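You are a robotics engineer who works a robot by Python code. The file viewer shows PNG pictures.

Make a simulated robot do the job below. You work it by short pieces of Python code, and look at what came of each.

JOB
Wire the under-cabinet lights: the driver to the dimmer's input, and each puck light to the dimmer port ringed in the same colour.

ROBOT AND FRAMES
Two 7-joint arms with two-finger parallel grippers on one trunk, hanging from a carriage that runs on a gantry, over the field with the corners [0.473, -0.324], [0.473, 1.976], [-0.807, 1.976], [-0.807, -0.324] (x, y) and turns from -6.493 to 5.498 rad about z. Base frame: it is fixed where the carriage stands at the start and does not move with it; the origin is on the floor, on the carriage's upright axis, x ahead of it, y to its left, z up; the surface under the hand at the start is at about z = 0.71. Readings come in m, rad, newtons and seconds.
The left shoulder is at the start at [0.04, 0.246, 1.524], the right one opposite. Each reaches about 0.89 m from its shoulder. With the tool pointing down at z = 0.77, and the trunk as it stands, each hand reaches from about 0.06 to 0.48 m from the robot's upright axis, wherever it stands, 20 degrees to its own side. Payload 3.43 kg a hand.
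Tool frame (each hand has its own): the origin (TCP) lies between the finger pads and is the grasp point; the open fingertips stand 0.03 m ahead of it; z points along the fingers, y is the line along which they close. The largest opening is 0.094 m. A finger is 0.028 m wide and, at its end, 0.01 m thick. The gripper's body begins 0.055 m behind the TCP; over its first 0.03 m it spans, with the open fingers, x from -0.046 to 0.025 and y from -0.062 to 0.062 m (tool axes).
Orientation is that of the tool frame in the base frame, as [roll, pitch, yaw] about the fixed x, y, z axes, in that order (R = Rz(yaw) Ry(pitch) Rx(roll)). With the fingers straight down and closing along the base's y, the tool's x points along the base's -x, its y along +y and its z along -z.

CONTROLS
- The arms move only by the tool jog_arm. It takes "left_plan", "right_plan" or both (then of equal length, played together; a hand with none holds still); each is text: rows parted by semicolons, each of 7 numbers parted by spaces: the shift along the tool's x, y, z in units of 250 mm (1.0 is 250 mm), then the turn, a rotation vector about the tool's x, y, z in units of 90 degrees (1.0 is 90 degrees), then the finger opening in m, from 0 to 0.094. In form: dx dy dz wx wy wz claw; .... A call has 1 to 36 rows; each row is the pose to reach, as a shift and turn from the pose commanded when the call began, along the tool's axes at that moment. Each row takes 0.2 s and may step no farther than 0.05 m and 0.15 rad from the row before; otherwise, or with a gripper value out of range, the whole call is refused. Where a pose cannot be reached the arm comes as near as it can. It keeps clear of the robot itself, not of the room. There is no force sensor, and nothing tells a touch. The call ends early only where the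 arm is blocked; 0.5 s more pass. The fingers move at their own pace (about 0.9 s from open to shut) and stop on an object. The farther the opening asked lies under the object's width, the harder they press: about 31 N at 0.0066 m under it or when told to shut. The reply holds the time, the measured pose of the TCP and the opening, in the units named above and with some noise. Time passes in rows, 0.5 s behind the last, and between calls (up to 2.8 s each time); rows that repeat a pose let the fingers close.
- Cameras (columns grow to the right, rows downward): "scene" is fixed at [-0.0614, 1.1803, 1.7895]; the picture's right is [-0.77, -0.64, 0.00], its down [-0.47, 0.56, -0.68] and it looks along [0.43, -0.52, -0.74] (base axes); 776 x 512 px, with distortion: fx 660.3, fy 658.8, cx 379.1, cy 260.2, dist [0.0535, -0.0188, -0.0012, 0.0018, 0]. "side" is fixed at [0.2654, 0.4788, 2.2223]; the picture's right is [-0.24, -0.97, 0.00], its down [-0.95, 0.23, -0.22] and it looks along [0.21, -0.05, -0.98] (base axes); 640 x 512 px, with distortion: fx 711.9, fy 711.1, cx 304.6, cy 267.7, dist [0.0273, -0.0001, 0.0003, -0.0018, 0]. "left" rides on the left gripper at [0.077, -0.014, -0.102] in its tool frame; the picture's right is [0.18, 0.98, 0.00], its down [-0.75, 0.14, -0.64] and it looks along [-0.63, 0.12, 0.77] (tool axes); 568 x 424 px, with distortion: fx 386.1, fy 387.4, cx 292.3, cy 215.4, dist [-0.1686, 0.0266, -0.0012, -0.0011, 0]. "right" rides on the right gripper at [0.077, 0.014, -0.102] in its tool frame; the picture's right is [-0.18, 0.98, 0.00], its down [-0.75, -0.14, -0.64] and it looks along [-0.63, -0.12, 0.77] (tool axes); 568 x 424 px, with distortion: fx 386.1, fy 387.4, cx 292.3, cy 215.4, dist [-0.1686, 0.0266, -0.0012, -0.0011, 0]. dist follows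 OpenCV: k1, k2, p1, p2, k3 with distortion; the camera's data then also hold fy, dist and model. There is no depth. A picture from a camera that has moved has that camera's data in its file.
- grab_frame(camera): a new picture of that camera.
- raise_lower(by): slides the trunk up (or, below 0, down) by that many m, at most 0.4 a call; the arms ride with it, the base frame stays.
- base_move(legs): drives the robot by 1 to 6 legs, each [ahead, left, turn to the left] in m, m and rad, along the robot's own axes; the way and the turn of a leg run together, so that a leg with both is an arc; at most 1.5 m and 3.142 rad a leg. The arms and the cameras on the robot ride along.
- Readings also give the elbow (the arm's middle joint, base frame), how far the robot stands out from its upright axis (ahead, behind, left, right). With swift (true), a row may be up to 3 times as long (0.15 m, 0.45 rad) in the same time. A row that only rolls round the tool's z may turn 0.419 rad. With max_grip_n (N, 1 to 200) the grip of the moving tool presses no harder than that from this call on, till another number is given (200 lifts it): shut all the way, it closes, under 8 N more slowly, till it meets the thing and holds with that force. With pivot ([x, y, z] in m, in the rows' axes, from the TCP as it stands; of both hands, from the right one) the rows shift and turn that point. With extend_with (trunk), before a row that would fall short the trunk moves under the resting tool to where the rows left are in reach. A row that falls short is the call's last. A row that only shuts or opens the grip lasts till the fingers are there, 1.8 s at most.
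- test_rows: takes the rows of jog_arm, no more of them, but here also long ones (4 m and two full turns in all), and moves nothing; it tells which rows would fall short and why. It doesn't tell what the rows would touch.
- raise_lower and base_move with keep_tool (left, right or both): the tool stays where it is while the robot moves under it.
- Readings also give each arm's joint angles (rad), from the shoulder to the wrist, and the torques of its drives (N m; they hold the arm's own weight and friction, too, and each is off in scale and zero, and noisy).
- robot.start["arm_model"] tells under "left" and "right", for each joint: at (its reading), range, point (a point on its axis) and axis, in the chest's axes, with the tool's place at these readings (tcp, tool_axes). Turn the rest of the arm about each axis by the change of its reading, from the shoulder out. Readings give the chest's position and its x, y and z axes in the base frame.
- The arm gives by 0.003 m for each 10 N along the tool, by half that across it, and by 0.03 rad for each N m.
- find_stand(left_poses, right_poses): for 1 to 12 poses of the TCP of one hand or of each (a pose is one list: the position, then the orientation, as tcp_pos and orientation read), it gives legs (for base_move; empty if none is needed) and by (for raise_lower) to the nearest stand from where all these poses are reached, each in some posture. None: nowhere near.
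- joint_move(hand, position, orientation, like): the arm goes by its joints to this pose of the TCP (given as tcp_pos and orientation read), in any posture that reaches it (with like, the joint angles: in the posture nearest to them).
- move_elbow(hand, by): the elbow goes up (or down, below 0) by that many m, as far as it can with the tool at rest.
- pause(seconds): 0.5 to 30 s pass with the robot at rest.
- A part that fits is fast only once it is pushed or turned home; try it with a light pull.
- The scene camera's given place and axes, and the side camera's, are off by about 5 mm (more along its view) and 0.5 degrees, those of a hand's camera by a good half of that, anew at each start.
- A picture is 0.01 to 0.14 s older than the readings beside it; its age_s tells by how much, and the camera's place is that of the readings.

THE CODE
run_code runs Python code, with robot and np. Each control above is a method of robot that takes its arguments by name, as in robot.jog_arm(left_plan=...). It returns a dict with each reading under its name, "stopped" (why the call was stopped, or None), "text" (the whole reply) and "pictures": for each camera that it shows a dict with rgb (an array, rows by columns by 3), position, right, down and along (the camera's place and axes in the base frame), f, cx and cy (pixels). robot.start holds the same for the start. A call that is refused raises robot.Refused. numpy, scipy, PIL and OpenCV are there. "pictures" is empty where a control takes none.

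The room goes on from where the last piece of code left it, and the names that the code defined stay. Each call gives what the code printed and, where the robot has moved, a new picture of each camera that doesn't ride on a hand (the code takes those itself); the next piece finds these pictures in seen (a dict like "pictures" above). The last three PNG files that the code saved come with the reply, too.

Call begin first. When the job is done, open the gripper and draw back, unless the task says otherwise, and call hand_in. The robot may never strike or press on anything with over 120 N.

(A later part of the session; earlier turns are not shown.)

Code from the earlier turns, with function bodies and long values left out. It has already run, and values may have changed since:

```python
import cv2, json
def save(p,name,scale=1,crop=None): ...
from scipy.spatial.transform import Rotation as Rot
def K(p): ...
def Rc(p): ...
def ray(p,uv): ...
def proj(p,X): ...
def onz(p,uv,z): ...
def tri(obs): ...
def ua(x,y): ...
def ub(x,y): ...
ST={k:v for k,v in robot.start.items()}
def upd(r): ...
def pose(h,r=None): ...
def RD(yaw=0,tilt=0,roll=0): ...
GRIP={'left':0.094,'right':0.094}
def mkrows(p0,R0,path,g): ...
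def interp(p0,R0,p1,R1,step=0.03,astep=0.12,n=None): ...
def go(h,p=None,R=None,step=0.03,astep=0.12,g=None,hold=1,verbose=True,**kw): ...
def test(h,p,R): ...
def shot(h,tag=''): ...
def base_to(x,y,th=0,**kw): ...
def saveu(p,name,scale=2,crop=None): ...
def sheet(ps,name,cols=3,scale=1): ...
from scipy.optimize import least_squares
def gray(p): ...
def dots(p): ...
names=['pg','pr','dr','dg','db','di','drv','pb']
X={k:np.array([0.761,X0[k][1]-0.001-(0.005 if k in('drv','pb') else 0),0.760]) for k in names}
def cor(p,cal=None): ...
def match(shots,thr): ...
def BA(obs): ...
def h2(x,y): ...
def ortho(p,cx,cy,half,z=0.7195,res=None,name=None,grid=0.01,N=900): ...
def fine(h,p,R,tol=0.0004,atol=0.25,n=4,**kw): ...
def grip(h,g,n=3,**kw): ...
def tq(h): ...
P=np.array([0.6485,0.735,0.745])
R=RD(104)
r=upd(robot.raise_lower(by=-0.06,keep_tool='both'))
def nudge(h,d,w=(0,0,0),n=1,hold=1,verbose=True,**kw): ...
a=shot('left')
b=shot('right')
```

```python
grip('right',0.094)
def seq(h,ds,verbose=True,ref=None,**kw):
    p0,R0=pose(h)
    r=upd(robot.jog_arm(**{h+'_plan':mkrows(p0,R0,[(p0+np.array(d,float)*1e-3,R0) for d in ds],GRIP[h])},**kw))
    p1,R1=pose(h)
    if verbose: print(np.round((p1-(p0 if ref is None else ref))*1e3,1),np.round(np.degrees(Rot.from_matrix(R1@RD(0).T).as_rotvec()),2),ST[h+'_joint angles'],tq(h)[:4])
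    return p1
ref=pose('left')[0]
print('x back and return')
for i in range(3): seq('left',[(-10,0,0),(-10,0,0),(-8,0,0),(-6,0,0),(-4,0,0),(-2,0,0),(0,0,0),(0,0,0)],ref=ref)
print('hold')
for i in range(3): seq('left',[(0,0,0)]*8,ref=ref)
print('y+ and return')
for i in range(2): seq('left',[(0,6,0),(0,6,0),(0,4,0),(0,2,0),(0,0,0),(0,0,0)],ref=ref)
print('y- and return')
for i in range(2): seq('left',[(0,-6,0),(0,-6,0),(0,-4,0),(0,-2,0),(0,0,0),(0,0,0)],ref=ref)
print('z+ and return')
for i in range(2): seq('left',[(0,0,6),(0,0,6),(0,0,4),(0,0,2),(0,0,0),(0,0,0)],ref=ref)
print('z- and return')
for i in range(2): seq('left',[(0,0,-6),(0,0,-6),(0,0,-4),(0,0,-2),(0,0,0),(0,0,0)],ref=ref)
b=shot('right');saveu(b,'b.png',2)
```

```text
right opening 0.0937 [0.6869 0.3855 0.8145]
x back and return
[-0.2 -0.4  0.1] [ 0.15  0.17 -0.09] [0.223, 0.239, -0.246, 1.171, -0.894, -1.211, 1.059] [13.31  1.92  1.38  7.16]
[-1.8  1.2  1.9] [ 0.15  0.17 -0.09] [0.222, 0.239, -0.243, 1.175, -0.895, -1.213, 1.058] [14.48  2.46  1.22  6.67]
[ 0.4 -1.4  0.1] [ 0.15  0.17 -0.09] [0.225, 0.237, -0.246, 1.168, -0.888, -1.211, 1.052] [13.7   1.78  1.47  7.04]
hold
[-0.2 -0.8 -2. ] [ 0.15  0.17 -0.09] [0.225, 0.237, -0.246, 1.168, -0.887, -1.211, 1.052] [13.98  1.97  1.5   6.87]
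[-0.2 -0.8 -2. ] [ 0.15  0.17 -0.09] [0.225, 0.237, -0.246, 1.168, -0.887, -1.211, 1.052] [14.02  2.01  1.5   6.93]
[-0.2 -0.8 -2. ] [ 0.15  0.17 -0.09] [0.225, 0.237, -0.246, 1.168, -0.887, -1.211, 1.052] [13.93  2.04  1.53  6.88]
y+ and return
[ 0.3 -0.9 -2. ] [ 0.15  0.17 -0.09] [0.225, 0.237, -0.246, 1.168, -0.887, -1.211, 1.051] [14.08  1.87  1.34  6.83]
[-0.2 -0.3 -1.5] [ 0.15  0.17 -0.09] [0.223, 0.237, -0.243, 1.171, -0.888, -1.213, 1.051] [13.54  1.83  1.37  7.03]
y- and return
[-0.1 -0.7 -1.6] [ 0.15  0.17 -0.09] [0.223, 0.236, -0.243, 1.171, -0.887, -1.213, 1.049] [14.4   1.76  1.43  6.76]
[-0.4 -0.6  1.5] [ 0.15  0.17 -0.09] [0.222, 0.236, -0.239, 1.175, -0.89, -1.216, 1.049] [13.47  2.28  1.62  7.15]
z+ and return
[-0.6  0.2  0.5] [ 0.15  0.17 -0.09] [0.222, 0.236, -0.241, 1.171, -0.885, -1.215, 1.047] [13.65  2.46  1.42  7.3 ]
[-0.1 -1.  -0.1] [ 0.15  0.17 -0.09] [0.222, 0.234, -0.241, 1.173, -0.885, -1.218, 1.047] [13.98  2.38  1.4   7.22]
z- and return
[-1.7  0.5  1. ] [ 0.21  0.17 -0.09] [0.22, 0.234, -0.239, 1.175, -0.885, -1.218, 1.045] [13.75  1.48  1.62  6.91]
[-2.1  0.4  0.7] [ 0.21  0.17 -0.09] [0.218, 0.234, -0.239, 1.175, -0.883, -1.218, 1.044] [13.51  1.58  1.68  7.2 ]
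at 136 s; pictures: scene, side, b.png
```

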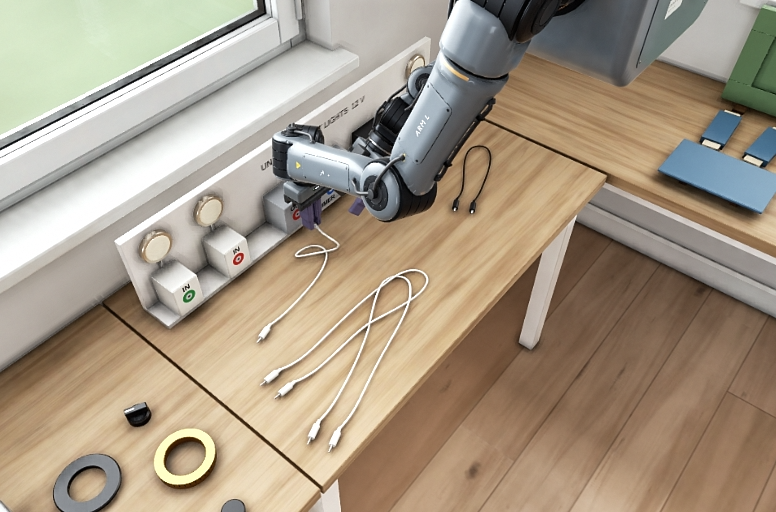

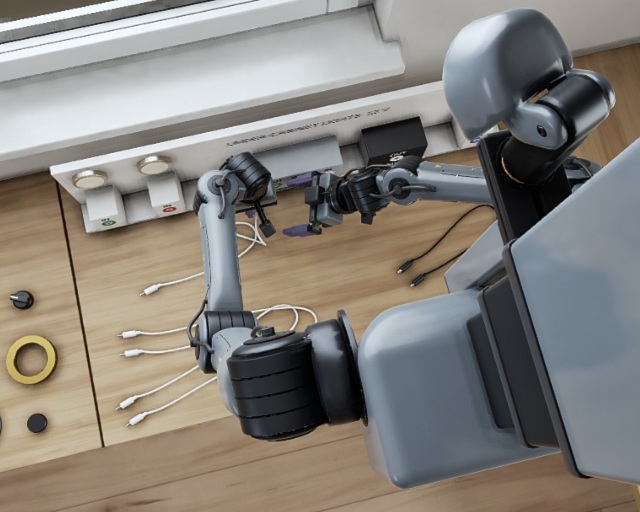

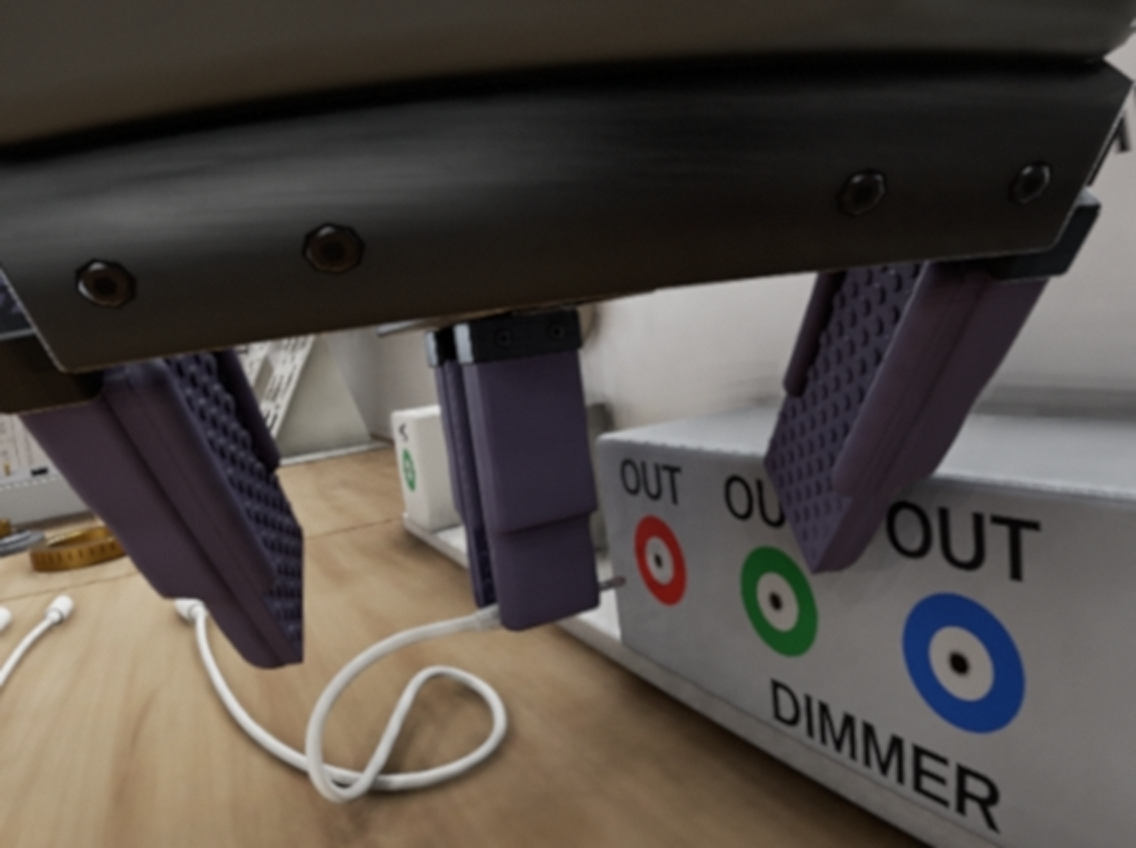

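```python
def track(im0,im1,box,s=10):
    x0,y0,x1,y1=box; T=im0[y0:y1,x0:x1].astype(np.float32); I=im1.astype(np.float32)
    r=cv2.matchTemplate(I[max(0,y0-s):y1+s,max(0,x0-s):x1+s],T,cv2.TM_CCOEFF_NORMED)
    j,i=np.unravel_index(r.argmax(),r.shape)
    def sub(a,b,c): return 0.5*(a-c)/(a-2*b+c)
    dx=sub(*r[j,i-1:i+2]) if 0<i<r.shape[1]-1 else 0; dy=sub(*r[j-1:j+2,i]) if 0<j<r.shape[0]-1 else 0
    return np.array([i+dx+max(0,x0-s)-x0,j+dy+max(0,y0-s)-y0]),r.max()
def holeres(p,ks=None,thr=6):
    q=cor(p); D=dots(p); out={}
    for k in (ks or names):
        Xc=(X[k]-q['position'])@Rc(q)
        if Xc[2]<0.05 or np.hypot(*Xc[:2])/Xc[2]>1.1 or not len(D): continue
        uv=proj(q,X[k])[0]; d=np.linalg.norm(D[:,:2]-uv,axis=1); i=d.argmin()
        if d[i]<thr:
            o,dd=ray(q,D[i,:2]); P=o+dd*(X[k][0]-o[0])/dd[0]
            out[k]=(D[i,:2],D[i,:2]-uv,(P-X[k])[1:]*1e3)
    return out
b0=shot('right'); p00=pose('left')[0]; qb=cor(b0)
box=(262,104,322,170)
for i in range(8):
    seq('left',[(-4,0,0),(-2,0,0),(0,0,0),(0,0,0)],verbose=False)
    a=shot('left');b=shot('right');p1,R1=pose('left')
    pred=proj(qb,p1+[0,-0.015,-0.02])[0]-proj(qb,p00+[0,-0.015,-0.02])[0]
    print(np.round((p1-p00)*1e3,1),'chest',ST['chest position'],'viewer px meas',np.round(track(b0['rgb'],b['rgb'],box)[0],2),'pred',np.round(pred,2),'own resid mm',{k:np.round(v[2],2).tolist() for k,v in holeres(a).items()},'view',{k:np.round(v[1],2).tolist() for k,v in holeres(b,['dr']).items()})
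saveu(b,'b.png',8,(200,100,340,190))
```

```text
[ 2.2 -0.5 -1. ] chest [0.2688, 0.2472, 1.4137] viewer px meas [-1.45  0.26] pred [-4.16 -0.91] own resid mm {'dg': [-0.25, 1.0], 'db': [0.3, 0.88]} view {'dr': [-0.19, -1.19]}
[ 1.7 -0.4  1.7] chest [0.2689, 0.2471, 1.4137] viewer px meas [-1.56  1.71] pred [-2.62  3.53] own resid mm {'dg': [-0.81, 1.13], 'db': [0.16, 0.97]} view {'dr': [-0.14, -1.23]}
[ 2.  -1.3  0.1] chest [0.2689, 0.2472, 1.4137] viewer px meas [-0.66  1.32] pred [-4.2   0.56] own resid mm {'dg': [-1.82, 0.45], 'db': [-1.55, 0.27]} view {'dr': [-0.05, -1.27]}
[ 1.7 -0.7  0.7] chest [0.2687, 0.2471, 1.4137] viewer px meas [-0.7   0.92] pred [-3.1  1.7] own resid mm {'dg': [-0.88, -0.34], 'db': [-0.37, -0.38]} view {'dr': [-0.17, -1.35]}
[ 1.4 -0.7 -0.7] chest [0.2687, 0.2472, 1.4137] viewer px meas [-0.96 -0.79] pred [-2.96 -0.84] own resid mm {'dg': [-0.27, 0.78], 'db': [0.16, 0.59]} view {'dr': [0.02, -1.31]}
[ 1.5 -2.2 -0.6] chest [0.2688, 0.2472, 1.4137] viewer px meas [-0.68  0.  ] pred [-4.28 -1.24] own resid mm {'dg': [-1.8, 0.35]} view {'dr': [-0.14, -1.3]}
[ 1.6 -2.4 -1. ] chest [0.2688, 0.2472, 1.4137] viewer px meas [-1.03 -0.66] pred [-4.7  -1.97] own resid mm {'dg': [-1.71, 0.63], 'db': [-1.31, 0.46]} view {'dr': [-0.12, -1.07]}
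[ 1.1 -1.1 -0.8] chest [0.2689, 0.2471, 1.4137] viewer px meas [-1.28  0.68] pred [-2.82 -1.32] own resid mm {'dg': [-1.56, -0.26], 'db': [-1.62, -0.41]} view {'dr': [-0.12, -1.18]}
at 143 s; pictures: scene, side, b.png
```

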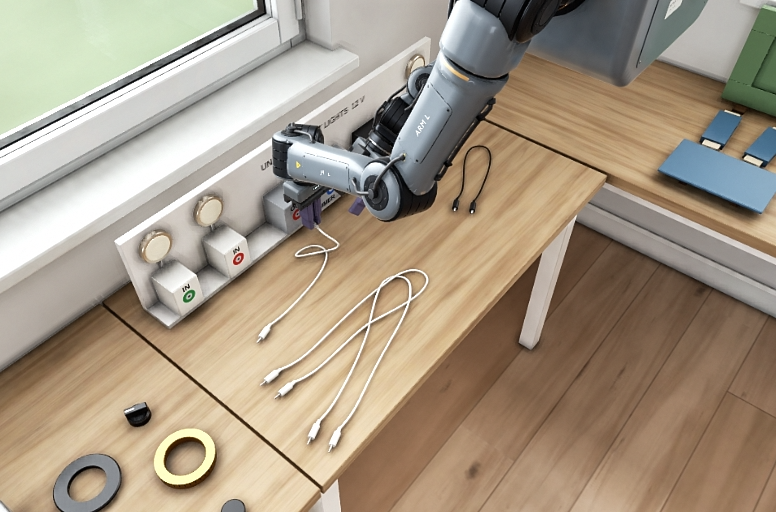

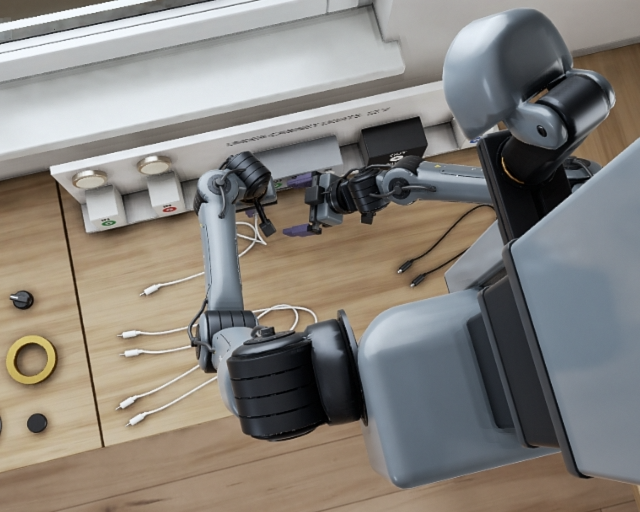

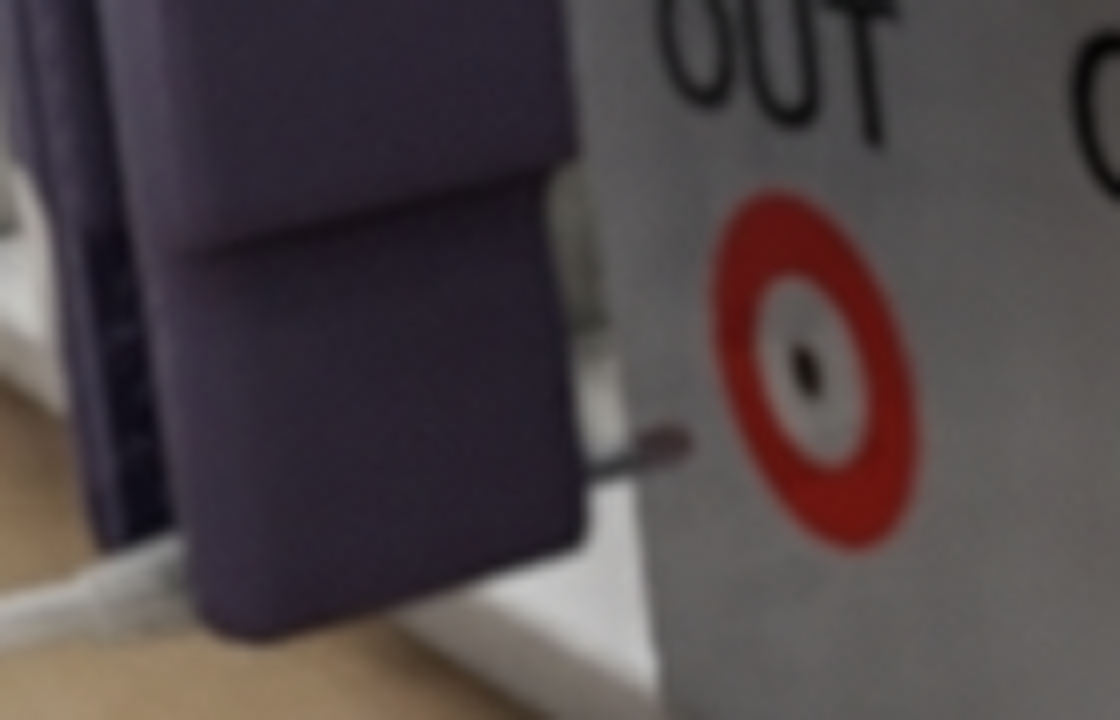

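```python
def projn(p,P):
    Xc=(P-p['position'])@Rc(p); zz=np.maximum(Xc[:,2],1e-3); x=Xc[:,0]/zz;y=Xc[:,1]/zz;r2=x*x+y*y
    k1,k2,p1,p2,k3=p['dist']; d=1+k1*r2+k2*r2*r2
    u=p['f']*(x*d+2*p1*x*y+p2*(r2+2*x*x))+p['cx']; v=p['fy']*(y*d+p1*(r2+2*y*y)+2*p2*x*y)+p['cy']
    u[r2>1.6]=-9; return u,v
def locate(p,ks=None,sig=0.0008,thr=7):
    """camera (and hand) position correction from the socket dots"""
    q=cor(p); H=holeres(p,ks,thr)
    if not H: return q,np.zeros(3),H
    def f(d):
        qq=dict(q);qq['position']=q['position']+d
        return np.r_[np.ravel([(proj(qq,X[k])[0]-v[0])/0.3 for k,v in H.items()]),d/sig]
    s=least_squares(f,np.zeros(3),x_scale=1e-3); q=dict(q); q['position']=q['position']+s.x
    return q,s.x,H
def sideim(q,k,x0=-0.056,x1=0.012,hz=0.016,ppm=16,dy=0,gain=True):
    xs=np.arange(x0,x1,1e-3/ppm); zs=np.arange(hz,-hz,-1e-3/ppm)
    ZZ,XX=np.meshgrid(zs,xs,indexing='ij'); P=X[k]+np.c_[XX.ravel(),np.full(XX.size,dy),ZZ.ravel()]
    u,v=projn(q,P)
    im=cv2.remap(q['rgb'],u.reshape(XX.shape).astype(np.float32),v.reshape(XX.shape).astype(np.float32),cv2.INTER_CUBIC)
    if gain: im=np.clip(255*(im/np.percentile(im,99))**0.8,0,255).astype(np.uint8)
    ov=im.copy()
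    for g in range(int(np.ceil(x0*200))*5,int(x1*1e3)+1,5):
        c=int(round((g-x0*1e3)*ppm)); cv2.line(ov,(c,0),(c,im.shape[0]),(0,255,255),1); cv2.putText(im,str(g),(c+2,14),0,0.5,(255,255,0),1,cv2.LINE_AA);cv2.putText(ov,str(g),(c+2,14),0,0.5,(255,255,0),1,cv2.LINE_AA)
    for g in range(-15,16,5):
        r=int(round((hz*1e3-g)*ppm)); cv2.line(ov,(0,r),(im.shape[1],r),(0,255,255) if g else (0,255,0),1)
    return cv2.addWeighted(ov,0.5,im,0.5,0)
TIP={'left':np.array([-0.030,0,0.0255]),'right':np.array([-0.030,0,0.0255])}
def look(h,k,name='a.png',n=2,vk=None):
    o='right' if h=='left' else 'left'
    A_=[shot(h) for i in range(n)];B_=[shot(o) for i in range(n)]
    a=dict(A_[-1]);a['rgb']=np.mean([s['rgb'] for s in A_],0).astype(np.uint8)
    b=dict(B_[-1]);b['rgb']=np.mean([s['rgb'] for s in B_],0).astype(np.uint8)
    qa,d,H=locate(a); p1,R1=pose(h)
    tip=p1+d+R1@TIP[h]-X[k]
    qb,db,Hb=locate(b,vk)
    if k in Hb: qb,db,Hb=locate(b,[k],sig=0.003)
    print('own: tip-hole mm',np.round(tip*1e3,2),'corr',np.round(d*1e3,1),list(H),'| viewer',np.round(db*1e3,1),list(Hb),'| rot',np.round(np.degrees(Rot.from_matrix(R1@RD(0).T).as_rotvec()),2))
    im=sideim(qb,k,dy=0)
    if name: save(im,name)
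    return tip,im,a,b
nudge('left',[0.008,0.001,0])
tip,im,a,b=look('left','dr')
```

```text
cmd [8. 1. 0.] got [8.8 1.9 1.1] rot [-0.    0.    0.11] at [0.7257 0.4777 0.7889] tq [13.82  1.7   1.58  7.13 -0.05 -0.15]
own: tip-hole mm [-5.13  0.9   1.55] corr [-1.   0.5  0.8] ['dg', 'db'] | viewer [0.8 1.4 0.5] ['dg', 'db'] | rot [ 0.15  0.17 -0.09]
at 144 s; pictures: scene, side, a.png
```

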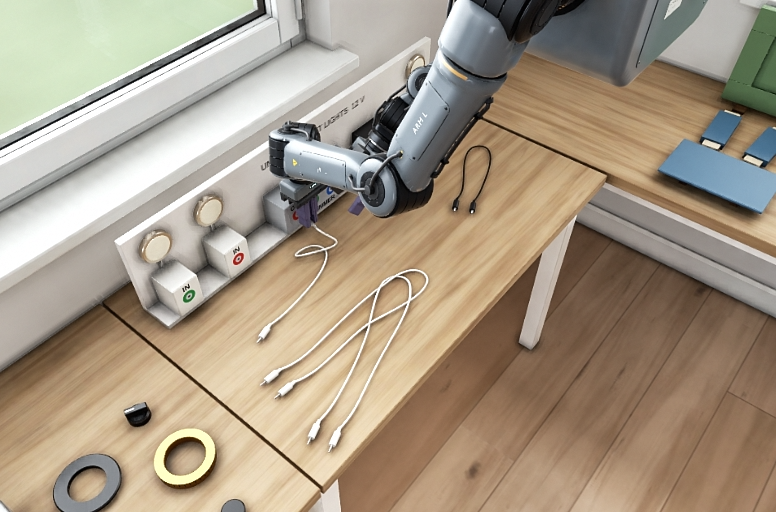

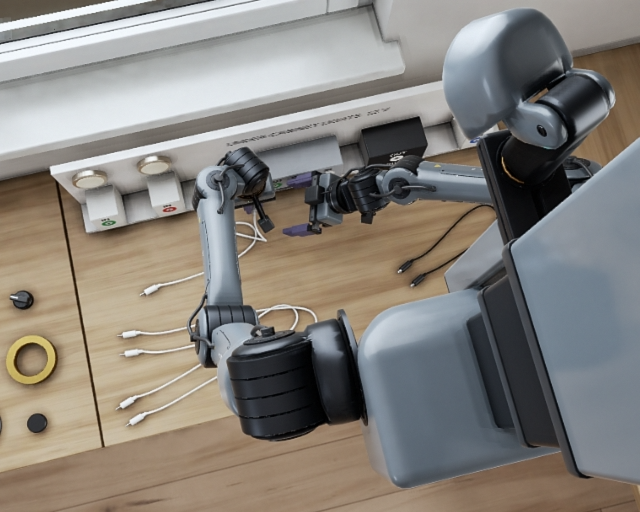

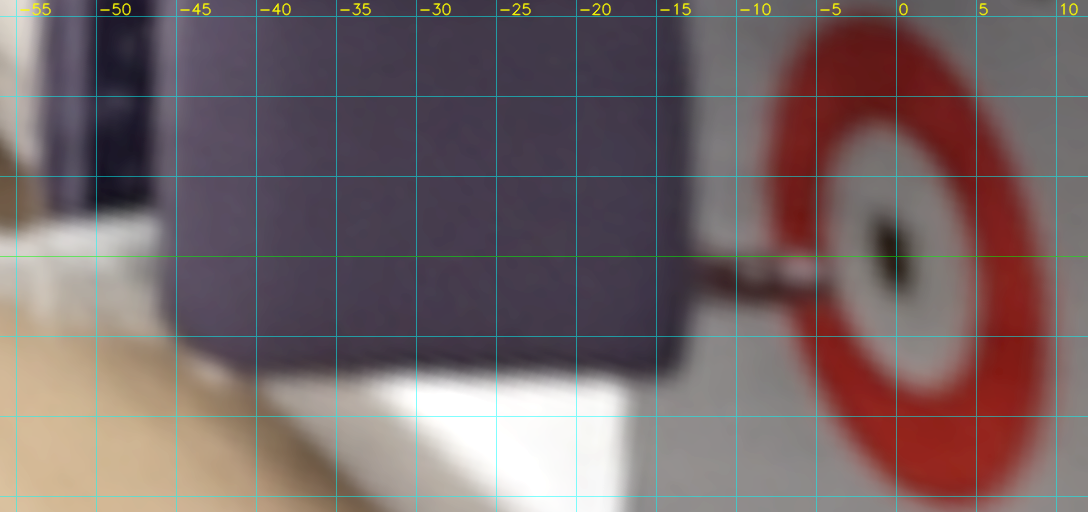

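```python
TIP['left']=np.array([-0.031,0,0.0275])
nudge('left',[0.0015,-0.0006,0.0016],n=2)
tip,im,a,b=look('left','dr')
save(a,'b.png',4,(130,100,380,290))
```

```text
cmd [ 1.5 -0.6  1.6] got [ 0.8 -1.3 -0.1] rot [ 0.06 -0.   -0.  ] at [0.7265 0.4764 0.7888] tq [14.62  1.52  1.24  6.94  0.12 -0.02]
own: tip-hole mm [-2.54  1.19  0.17] corr [-0.2  2.1  1.5] ['dg', 'db'] | viewer [0.7 1.4 0.4] ['dg', 'db'] | rot [ 0.21  0.17 -0.09]
at 144 s; pictures: scene, side, a.png, b.png
```

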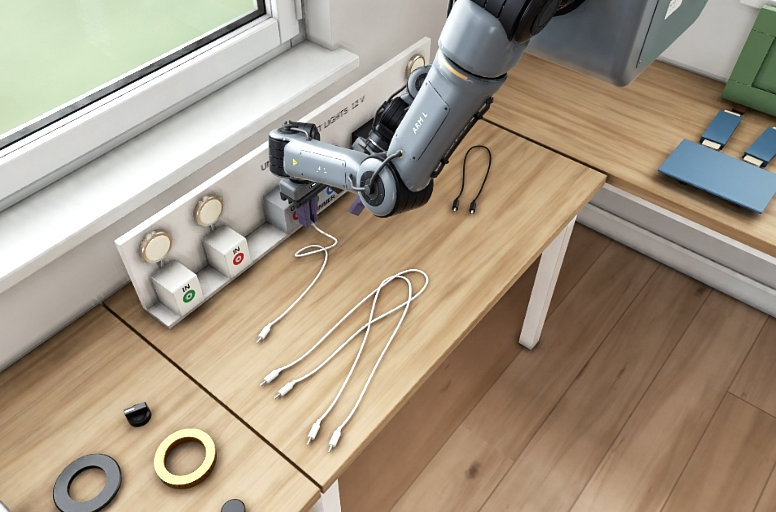

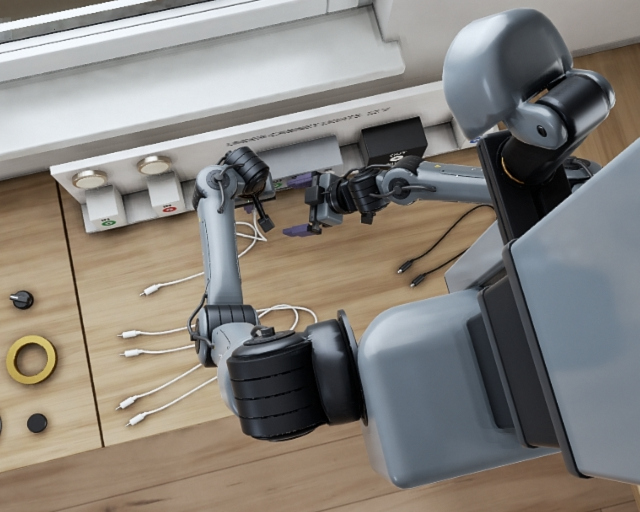

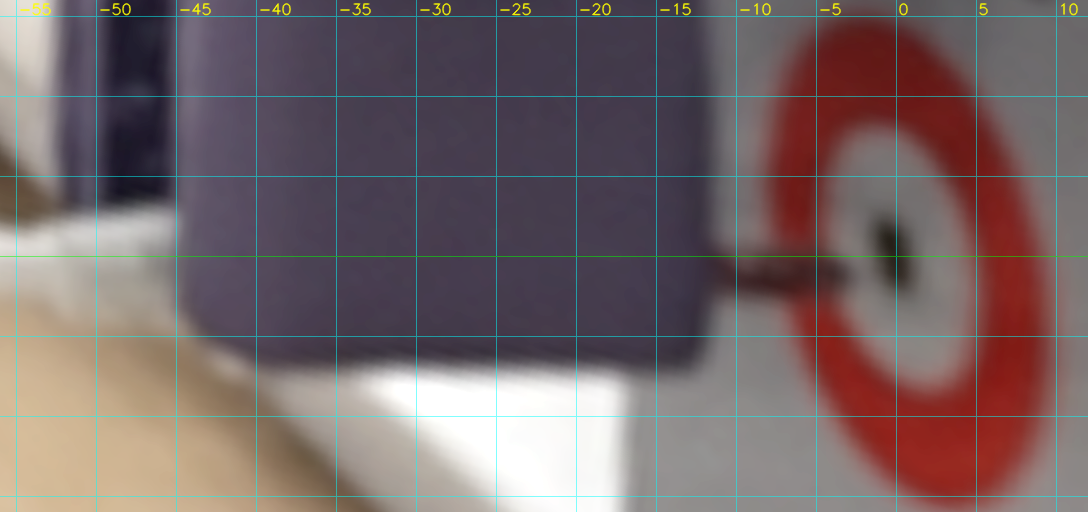

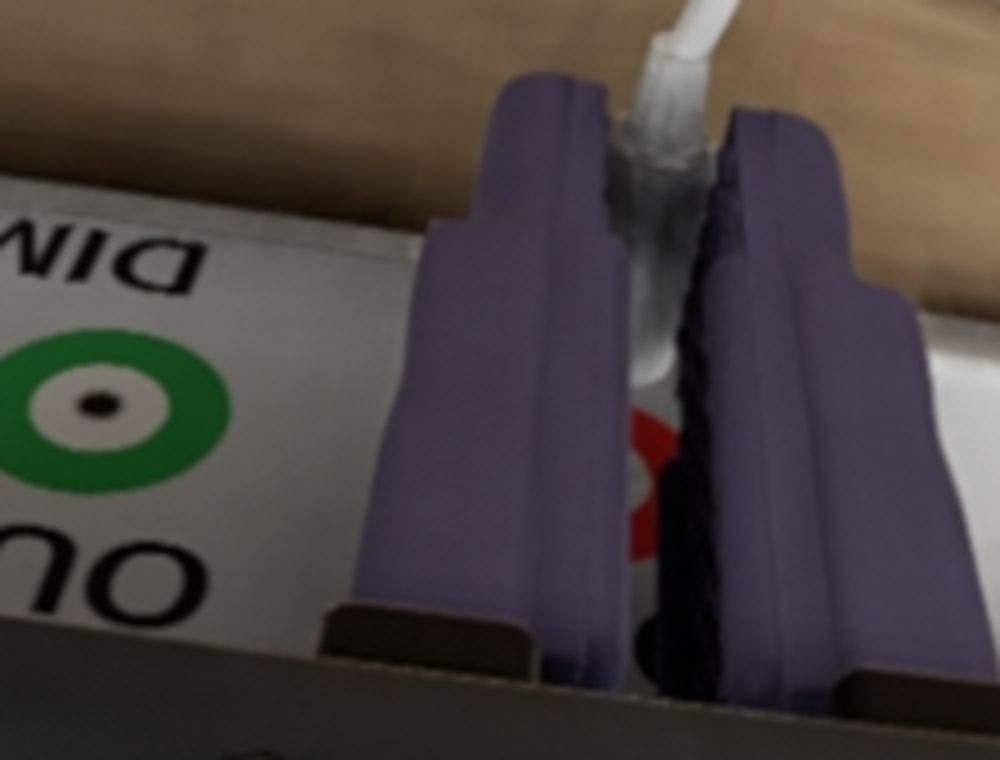

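```python
nudge('left',[0.000,-0.0010,0.0014],n=2)
tip,im,a,b=look('left','dr')
```

```text
cmd [ 0.  -1.   1.4] got [1.2 0.2 2.9] rot [-0.06  0.    0.  ] at [0.7277 0.4766 0.7917] tq [14.85  2.2   1.45  6.78  0.04 -0.05]
own: tip-hole mm [-2.04 -0.76  0.87] corr [-0.9 -0.  -0.7] ['dg'] | viewer [0.7 1.4 0.4] ['dg', 'db'] | rot [ 0.15  0.17 -0.09]
at 145 s; pictures: scene, side, a.png
```

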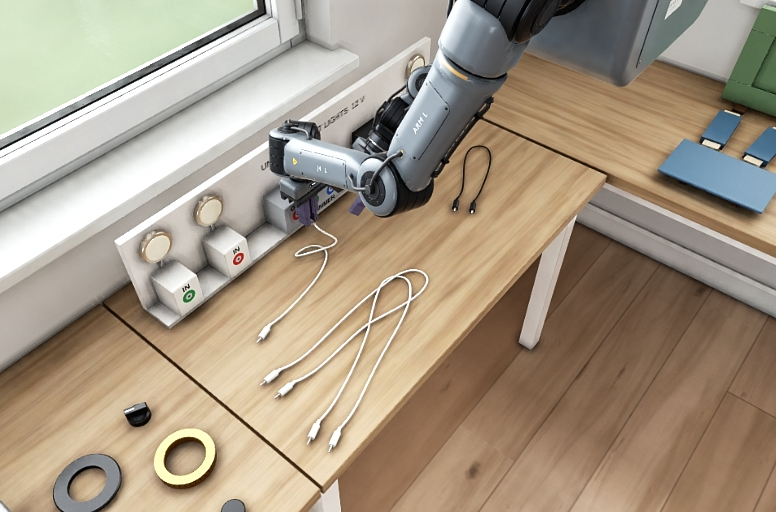

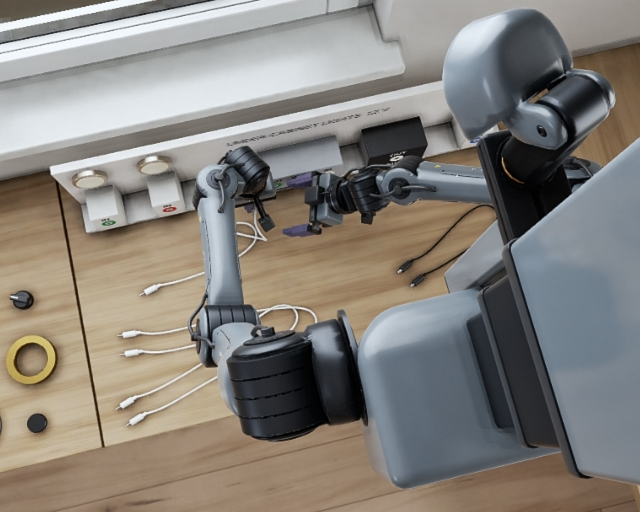

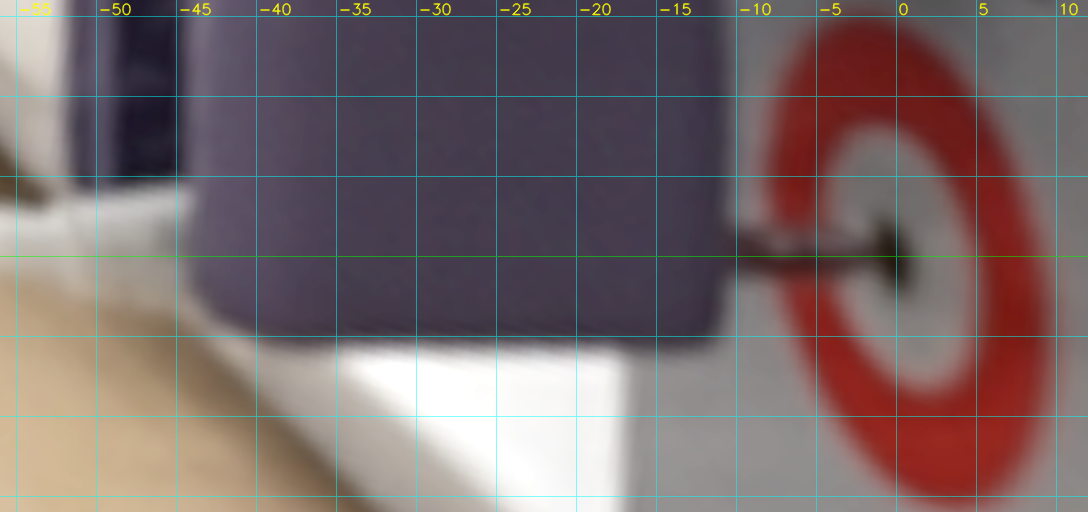

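```python
ims=[]
for i in range(2):
    nudge('left',[0.003,0.0001,0],n=3)
    tip,im,a,b=look('left','dr',name=None); ims.append(im)
sheet(ims,'a.png',1)
```

```text
cmd [3.  0.1 0. ] got [ 3.3 -1.8  0.1] rot [ 0.06 -0.   -0.  ] at [0.731  0.4748 0.7918] tq [14.6   1.35  1.48  7.03  0.01 -0.07]
own: tip-hole mm [ 1.6  -1.79  1.05] corr [-0.5  0.7 -0.6] ['dg'] | viewer [ 1.9  2.7 -1. ] ['pr', 'dg', 'db'] | rot [ 0.21  0.17 -0.09]
cmd [3.  0.1 0. ] got [1.4 1.3 0.7] rot [0. 0. 0.] at [0.7324 0.4761 0.7925] tq [15.69  1.53  1.66  7.04  0.09  0.21]
own: tip-hole mm [ 3.43 -1.25  2.32] corr [-0.1 -0.  -0.1] ['dg'] | viewer [ 1.9  2.7 -1. ] ['pr', 'dg', 'db'] | rot [ 0.21  0.17 -0.09]
at 147 s; pictures: scene, side, a.png
```

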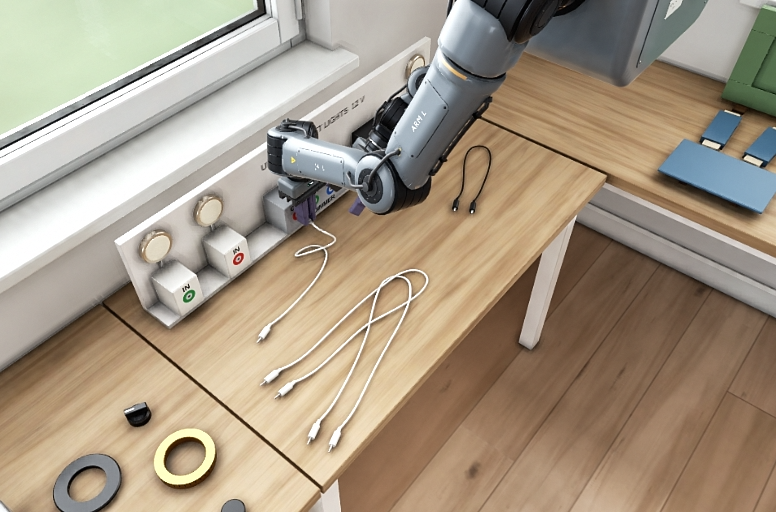

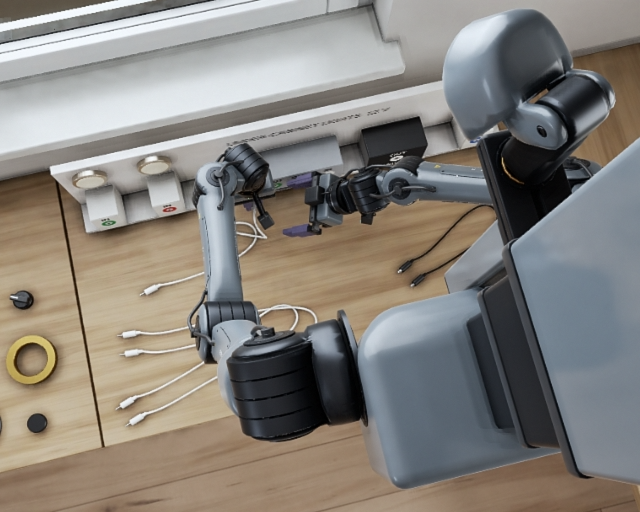

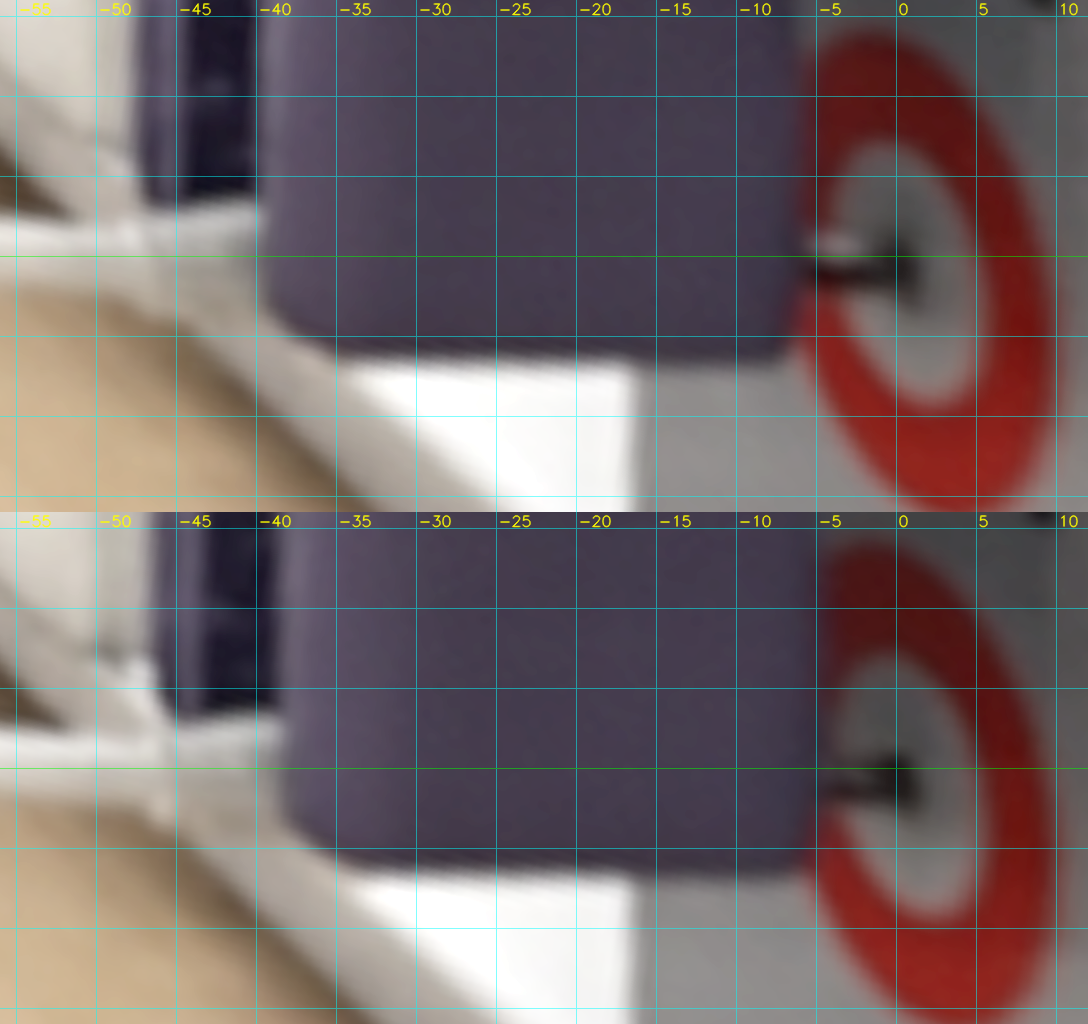

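```python
AM=robot.start['arm_model']
def FK(h,q):
    m=AM[h]; R=np.eye(3); t=np.zeros(3); ax=[];pt=[]
    for i in range(7):
        a=R@np.array(m['axis'][i]); a/=np.linalg.norm(a); p=R@np.array(m['point'][i])+t; ax.append(a);pt.append(p)
        Ri=Rot.from_rotvec(a*(q[i]-m['at'][i])).as_matrix(); R=Ri@R; t=Ri@(t-p)+p
    return R@np.array(m['tcp'])+t,R@np.array(m['tool_axes']).T,np.array(ax),np.array(pt)
def force(h,t0,off=None):
    """force that the hand puts on the world at the plug, base axes"""
    p,R,ax,pt=FK(h,ST[h+'_joint angles']); c=p+R@(TIP[h] if off is None else off)
    J=np.cross(ax,c-pt); w=1/np.array([.4,.35,.15,.2,.06,.06,.05])
    F=np.linalg.lstsq(J*w[:,None],(tq(h)-t0)*w,rcond=None)[0]
    return np.array(ST['chest axes']).T@F
T0=np.array([14.4,1.8,1.45,6.95,0.04,-0.08,tq('left')[6]])
print(force('left',T0))
ims=[]
for i in range(2):
    nudge('left',[0.003,0.0003,-0.0003],n=3); print('F',force('left',T0))
    tip,im,a,b=look('left','dr',name=None,vk=['dg','db']); ims.append(im)
sheet(ims,'a.png',1)
```

```text
[ 1.4006 -0.5452 -0.3929]
cmd [ 3.   0.3 -0.3] got [ 1.5 -0.3 -1.4] rot [ 0.    0.06 -0.  ] at [0.7339 0.4758 0.7911] tq [16.12  1.41  1.63  7.3   0.55  0.29]
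F [ 3.8284 -0.0707 -2.3742]
own: tip-hole mm [ 4.38 -1.15  0.36] corr [-0.6  0.4 -0.6] ['dg'] | viewer [0.9 1.2 0.9] ['dg', 'db'] | rot [ 0.21  0.23 -0.09]
cmd [ 3.   0.3 -0.3] got [2.3 0.2 0.1] rot [-0.06  0.   -0.11] at [0.7362 0.476  0.7912] tq [16.37  1.89  1.87  6.96  0.53  0.14]
F [ 3.4014  0.5687 -2.1227]
own: tip-hole mm [ 7.86 -0.34  1.17] corr [0.6 1.  0.1] ['dg'] | viewer [0.9 1.2 0.9] ['dg', 'db'] | rot [ 0.15  0.23 -0.21]
at 149 s; pictures: scene, side, a.png
```

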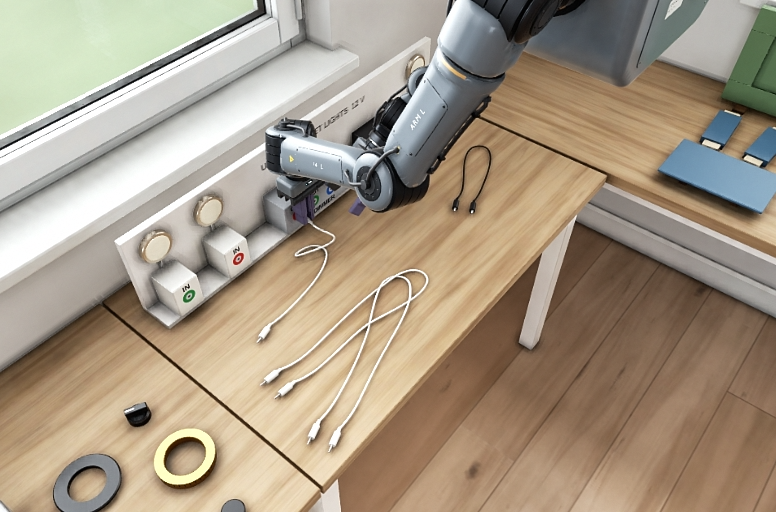

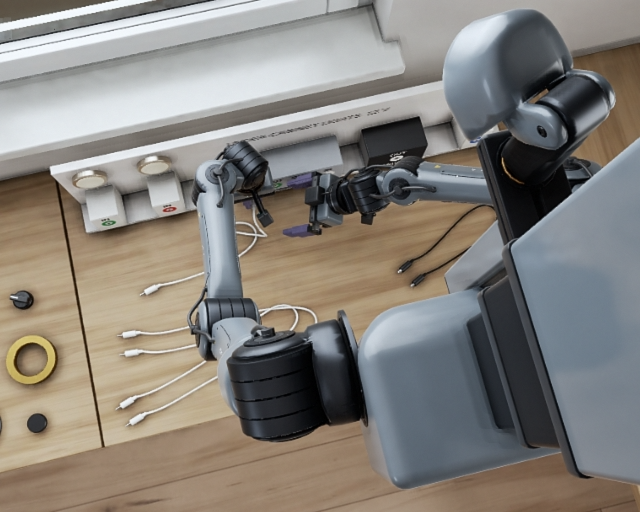

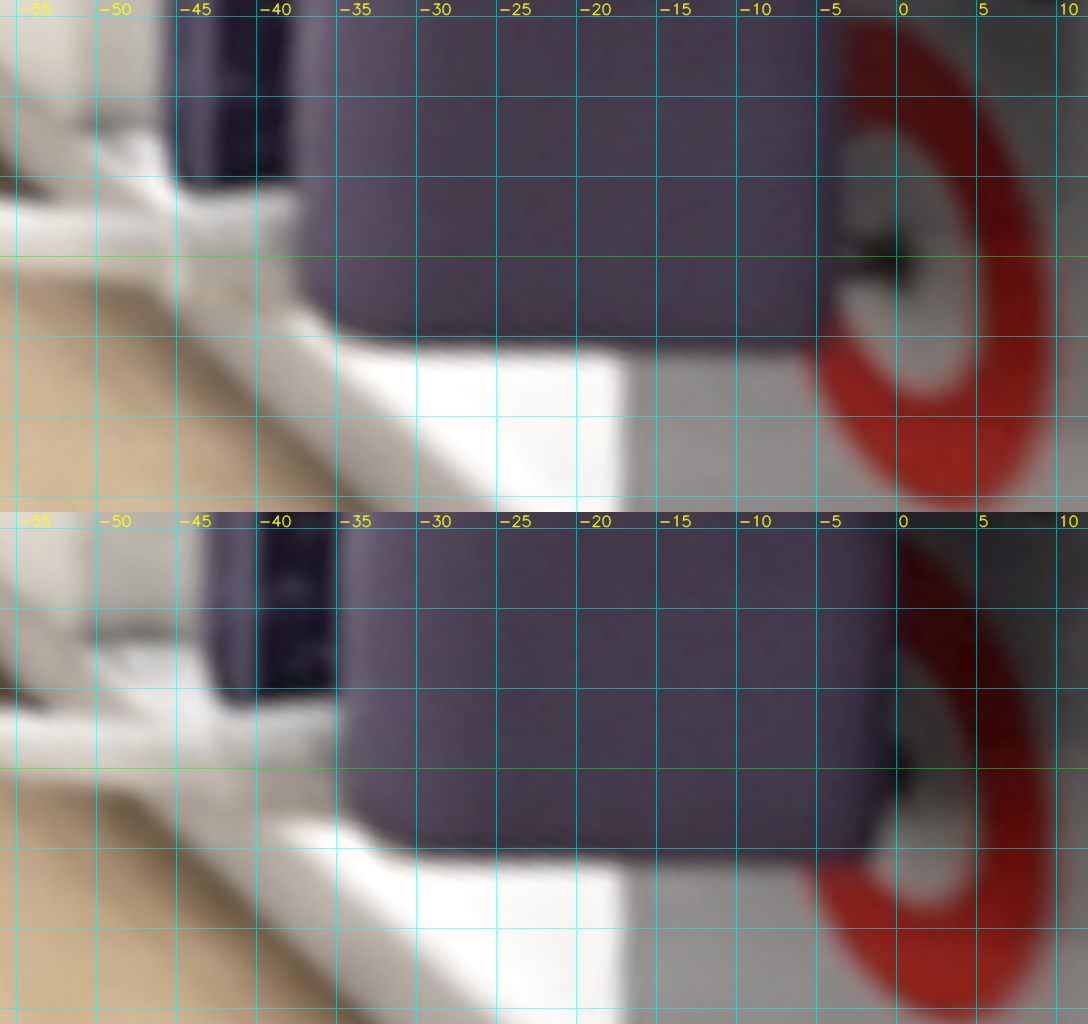

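```python
ims=[]
for i in range(6):
    nudge('left',[0.002,0.0,0.0],n=2,verbose=False); F=force('left',T0); print('F',F,pose('left')[0])
    tip,im,a,b=look('left','dr',name=None,vk=['dg','db']); ims.append(im)
    if F[0]>13: break
sheet(ims,'a.png',2,0.75)
```

```text
F [ 7.4216  0.6583 -5.4031] [0.7376 0.4763 0.791 ]
own: tip-hole mm [ 8.7  -0.65  0.71] corr [ 0.   0.5 -0.1] ['dg'] | viewer [0.7 1.5 0.3] ['dg', 'db'] | rot [ 0.15  0.23 -0.32]
F [ 9.1902  0.5117 -7.4362] [0.7379 0.4763 0.7911]
own: tip-hole mm [ 8.98 -0.65  0.8 ] corr [-0.   0.5 -0.1] ['dg'] | viewer [0.8 1.5 0.3] ['dg', 'db'] | rot [ 0.21  0.23 -0.32]
F [10.5884  0.2728 -6.6095] [0.7391 0.4753 0.7918]
own: tip-hole mm [10.25 -0.24  1.13] corr [ 0.1  1.8 -0.4] ['dg'] | viewer [0.7 1.5 0.3] ['dg', 'db'] | rot [ 0.32  0.4  -0.26]
F [12.4161  0.22   -7.5438] [0.7396 0.4753 0.7918]
own: tip-hole mm [10.28 -1.08  0.97] corr [-0.2  1.  -0.4] ['dg'] | viewer [1.  1.1 1.7] ['dg', 'db'] | rot [ 0.32  0.74 -0.27]
F [11.3386 -0.1007 -6.5217] [0.7431 0.4764 0.791 ]
own: tip-hole mm [13.31 -1.02  0.18] corr [-0.7 -0.1 -0.5] ['dg'] | viewer [1.1 1.1 1.7] ['dg', 'db'] | rot [ 0.32  0.63 -0.26]
F [ 14.9758   0.6923 -10.3262] [0.7433 0.4765 0.7906]
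own: tip-hole mm [14.75  0.17  0.25] corr [0.6 1.1 0.1] ['dg'] | viewer [1.  1.  1.7] ['dg', 'db'] | rot [ 0.27  0.8  -0.44]
at 153 s; pictures: scene, side, a.png
```

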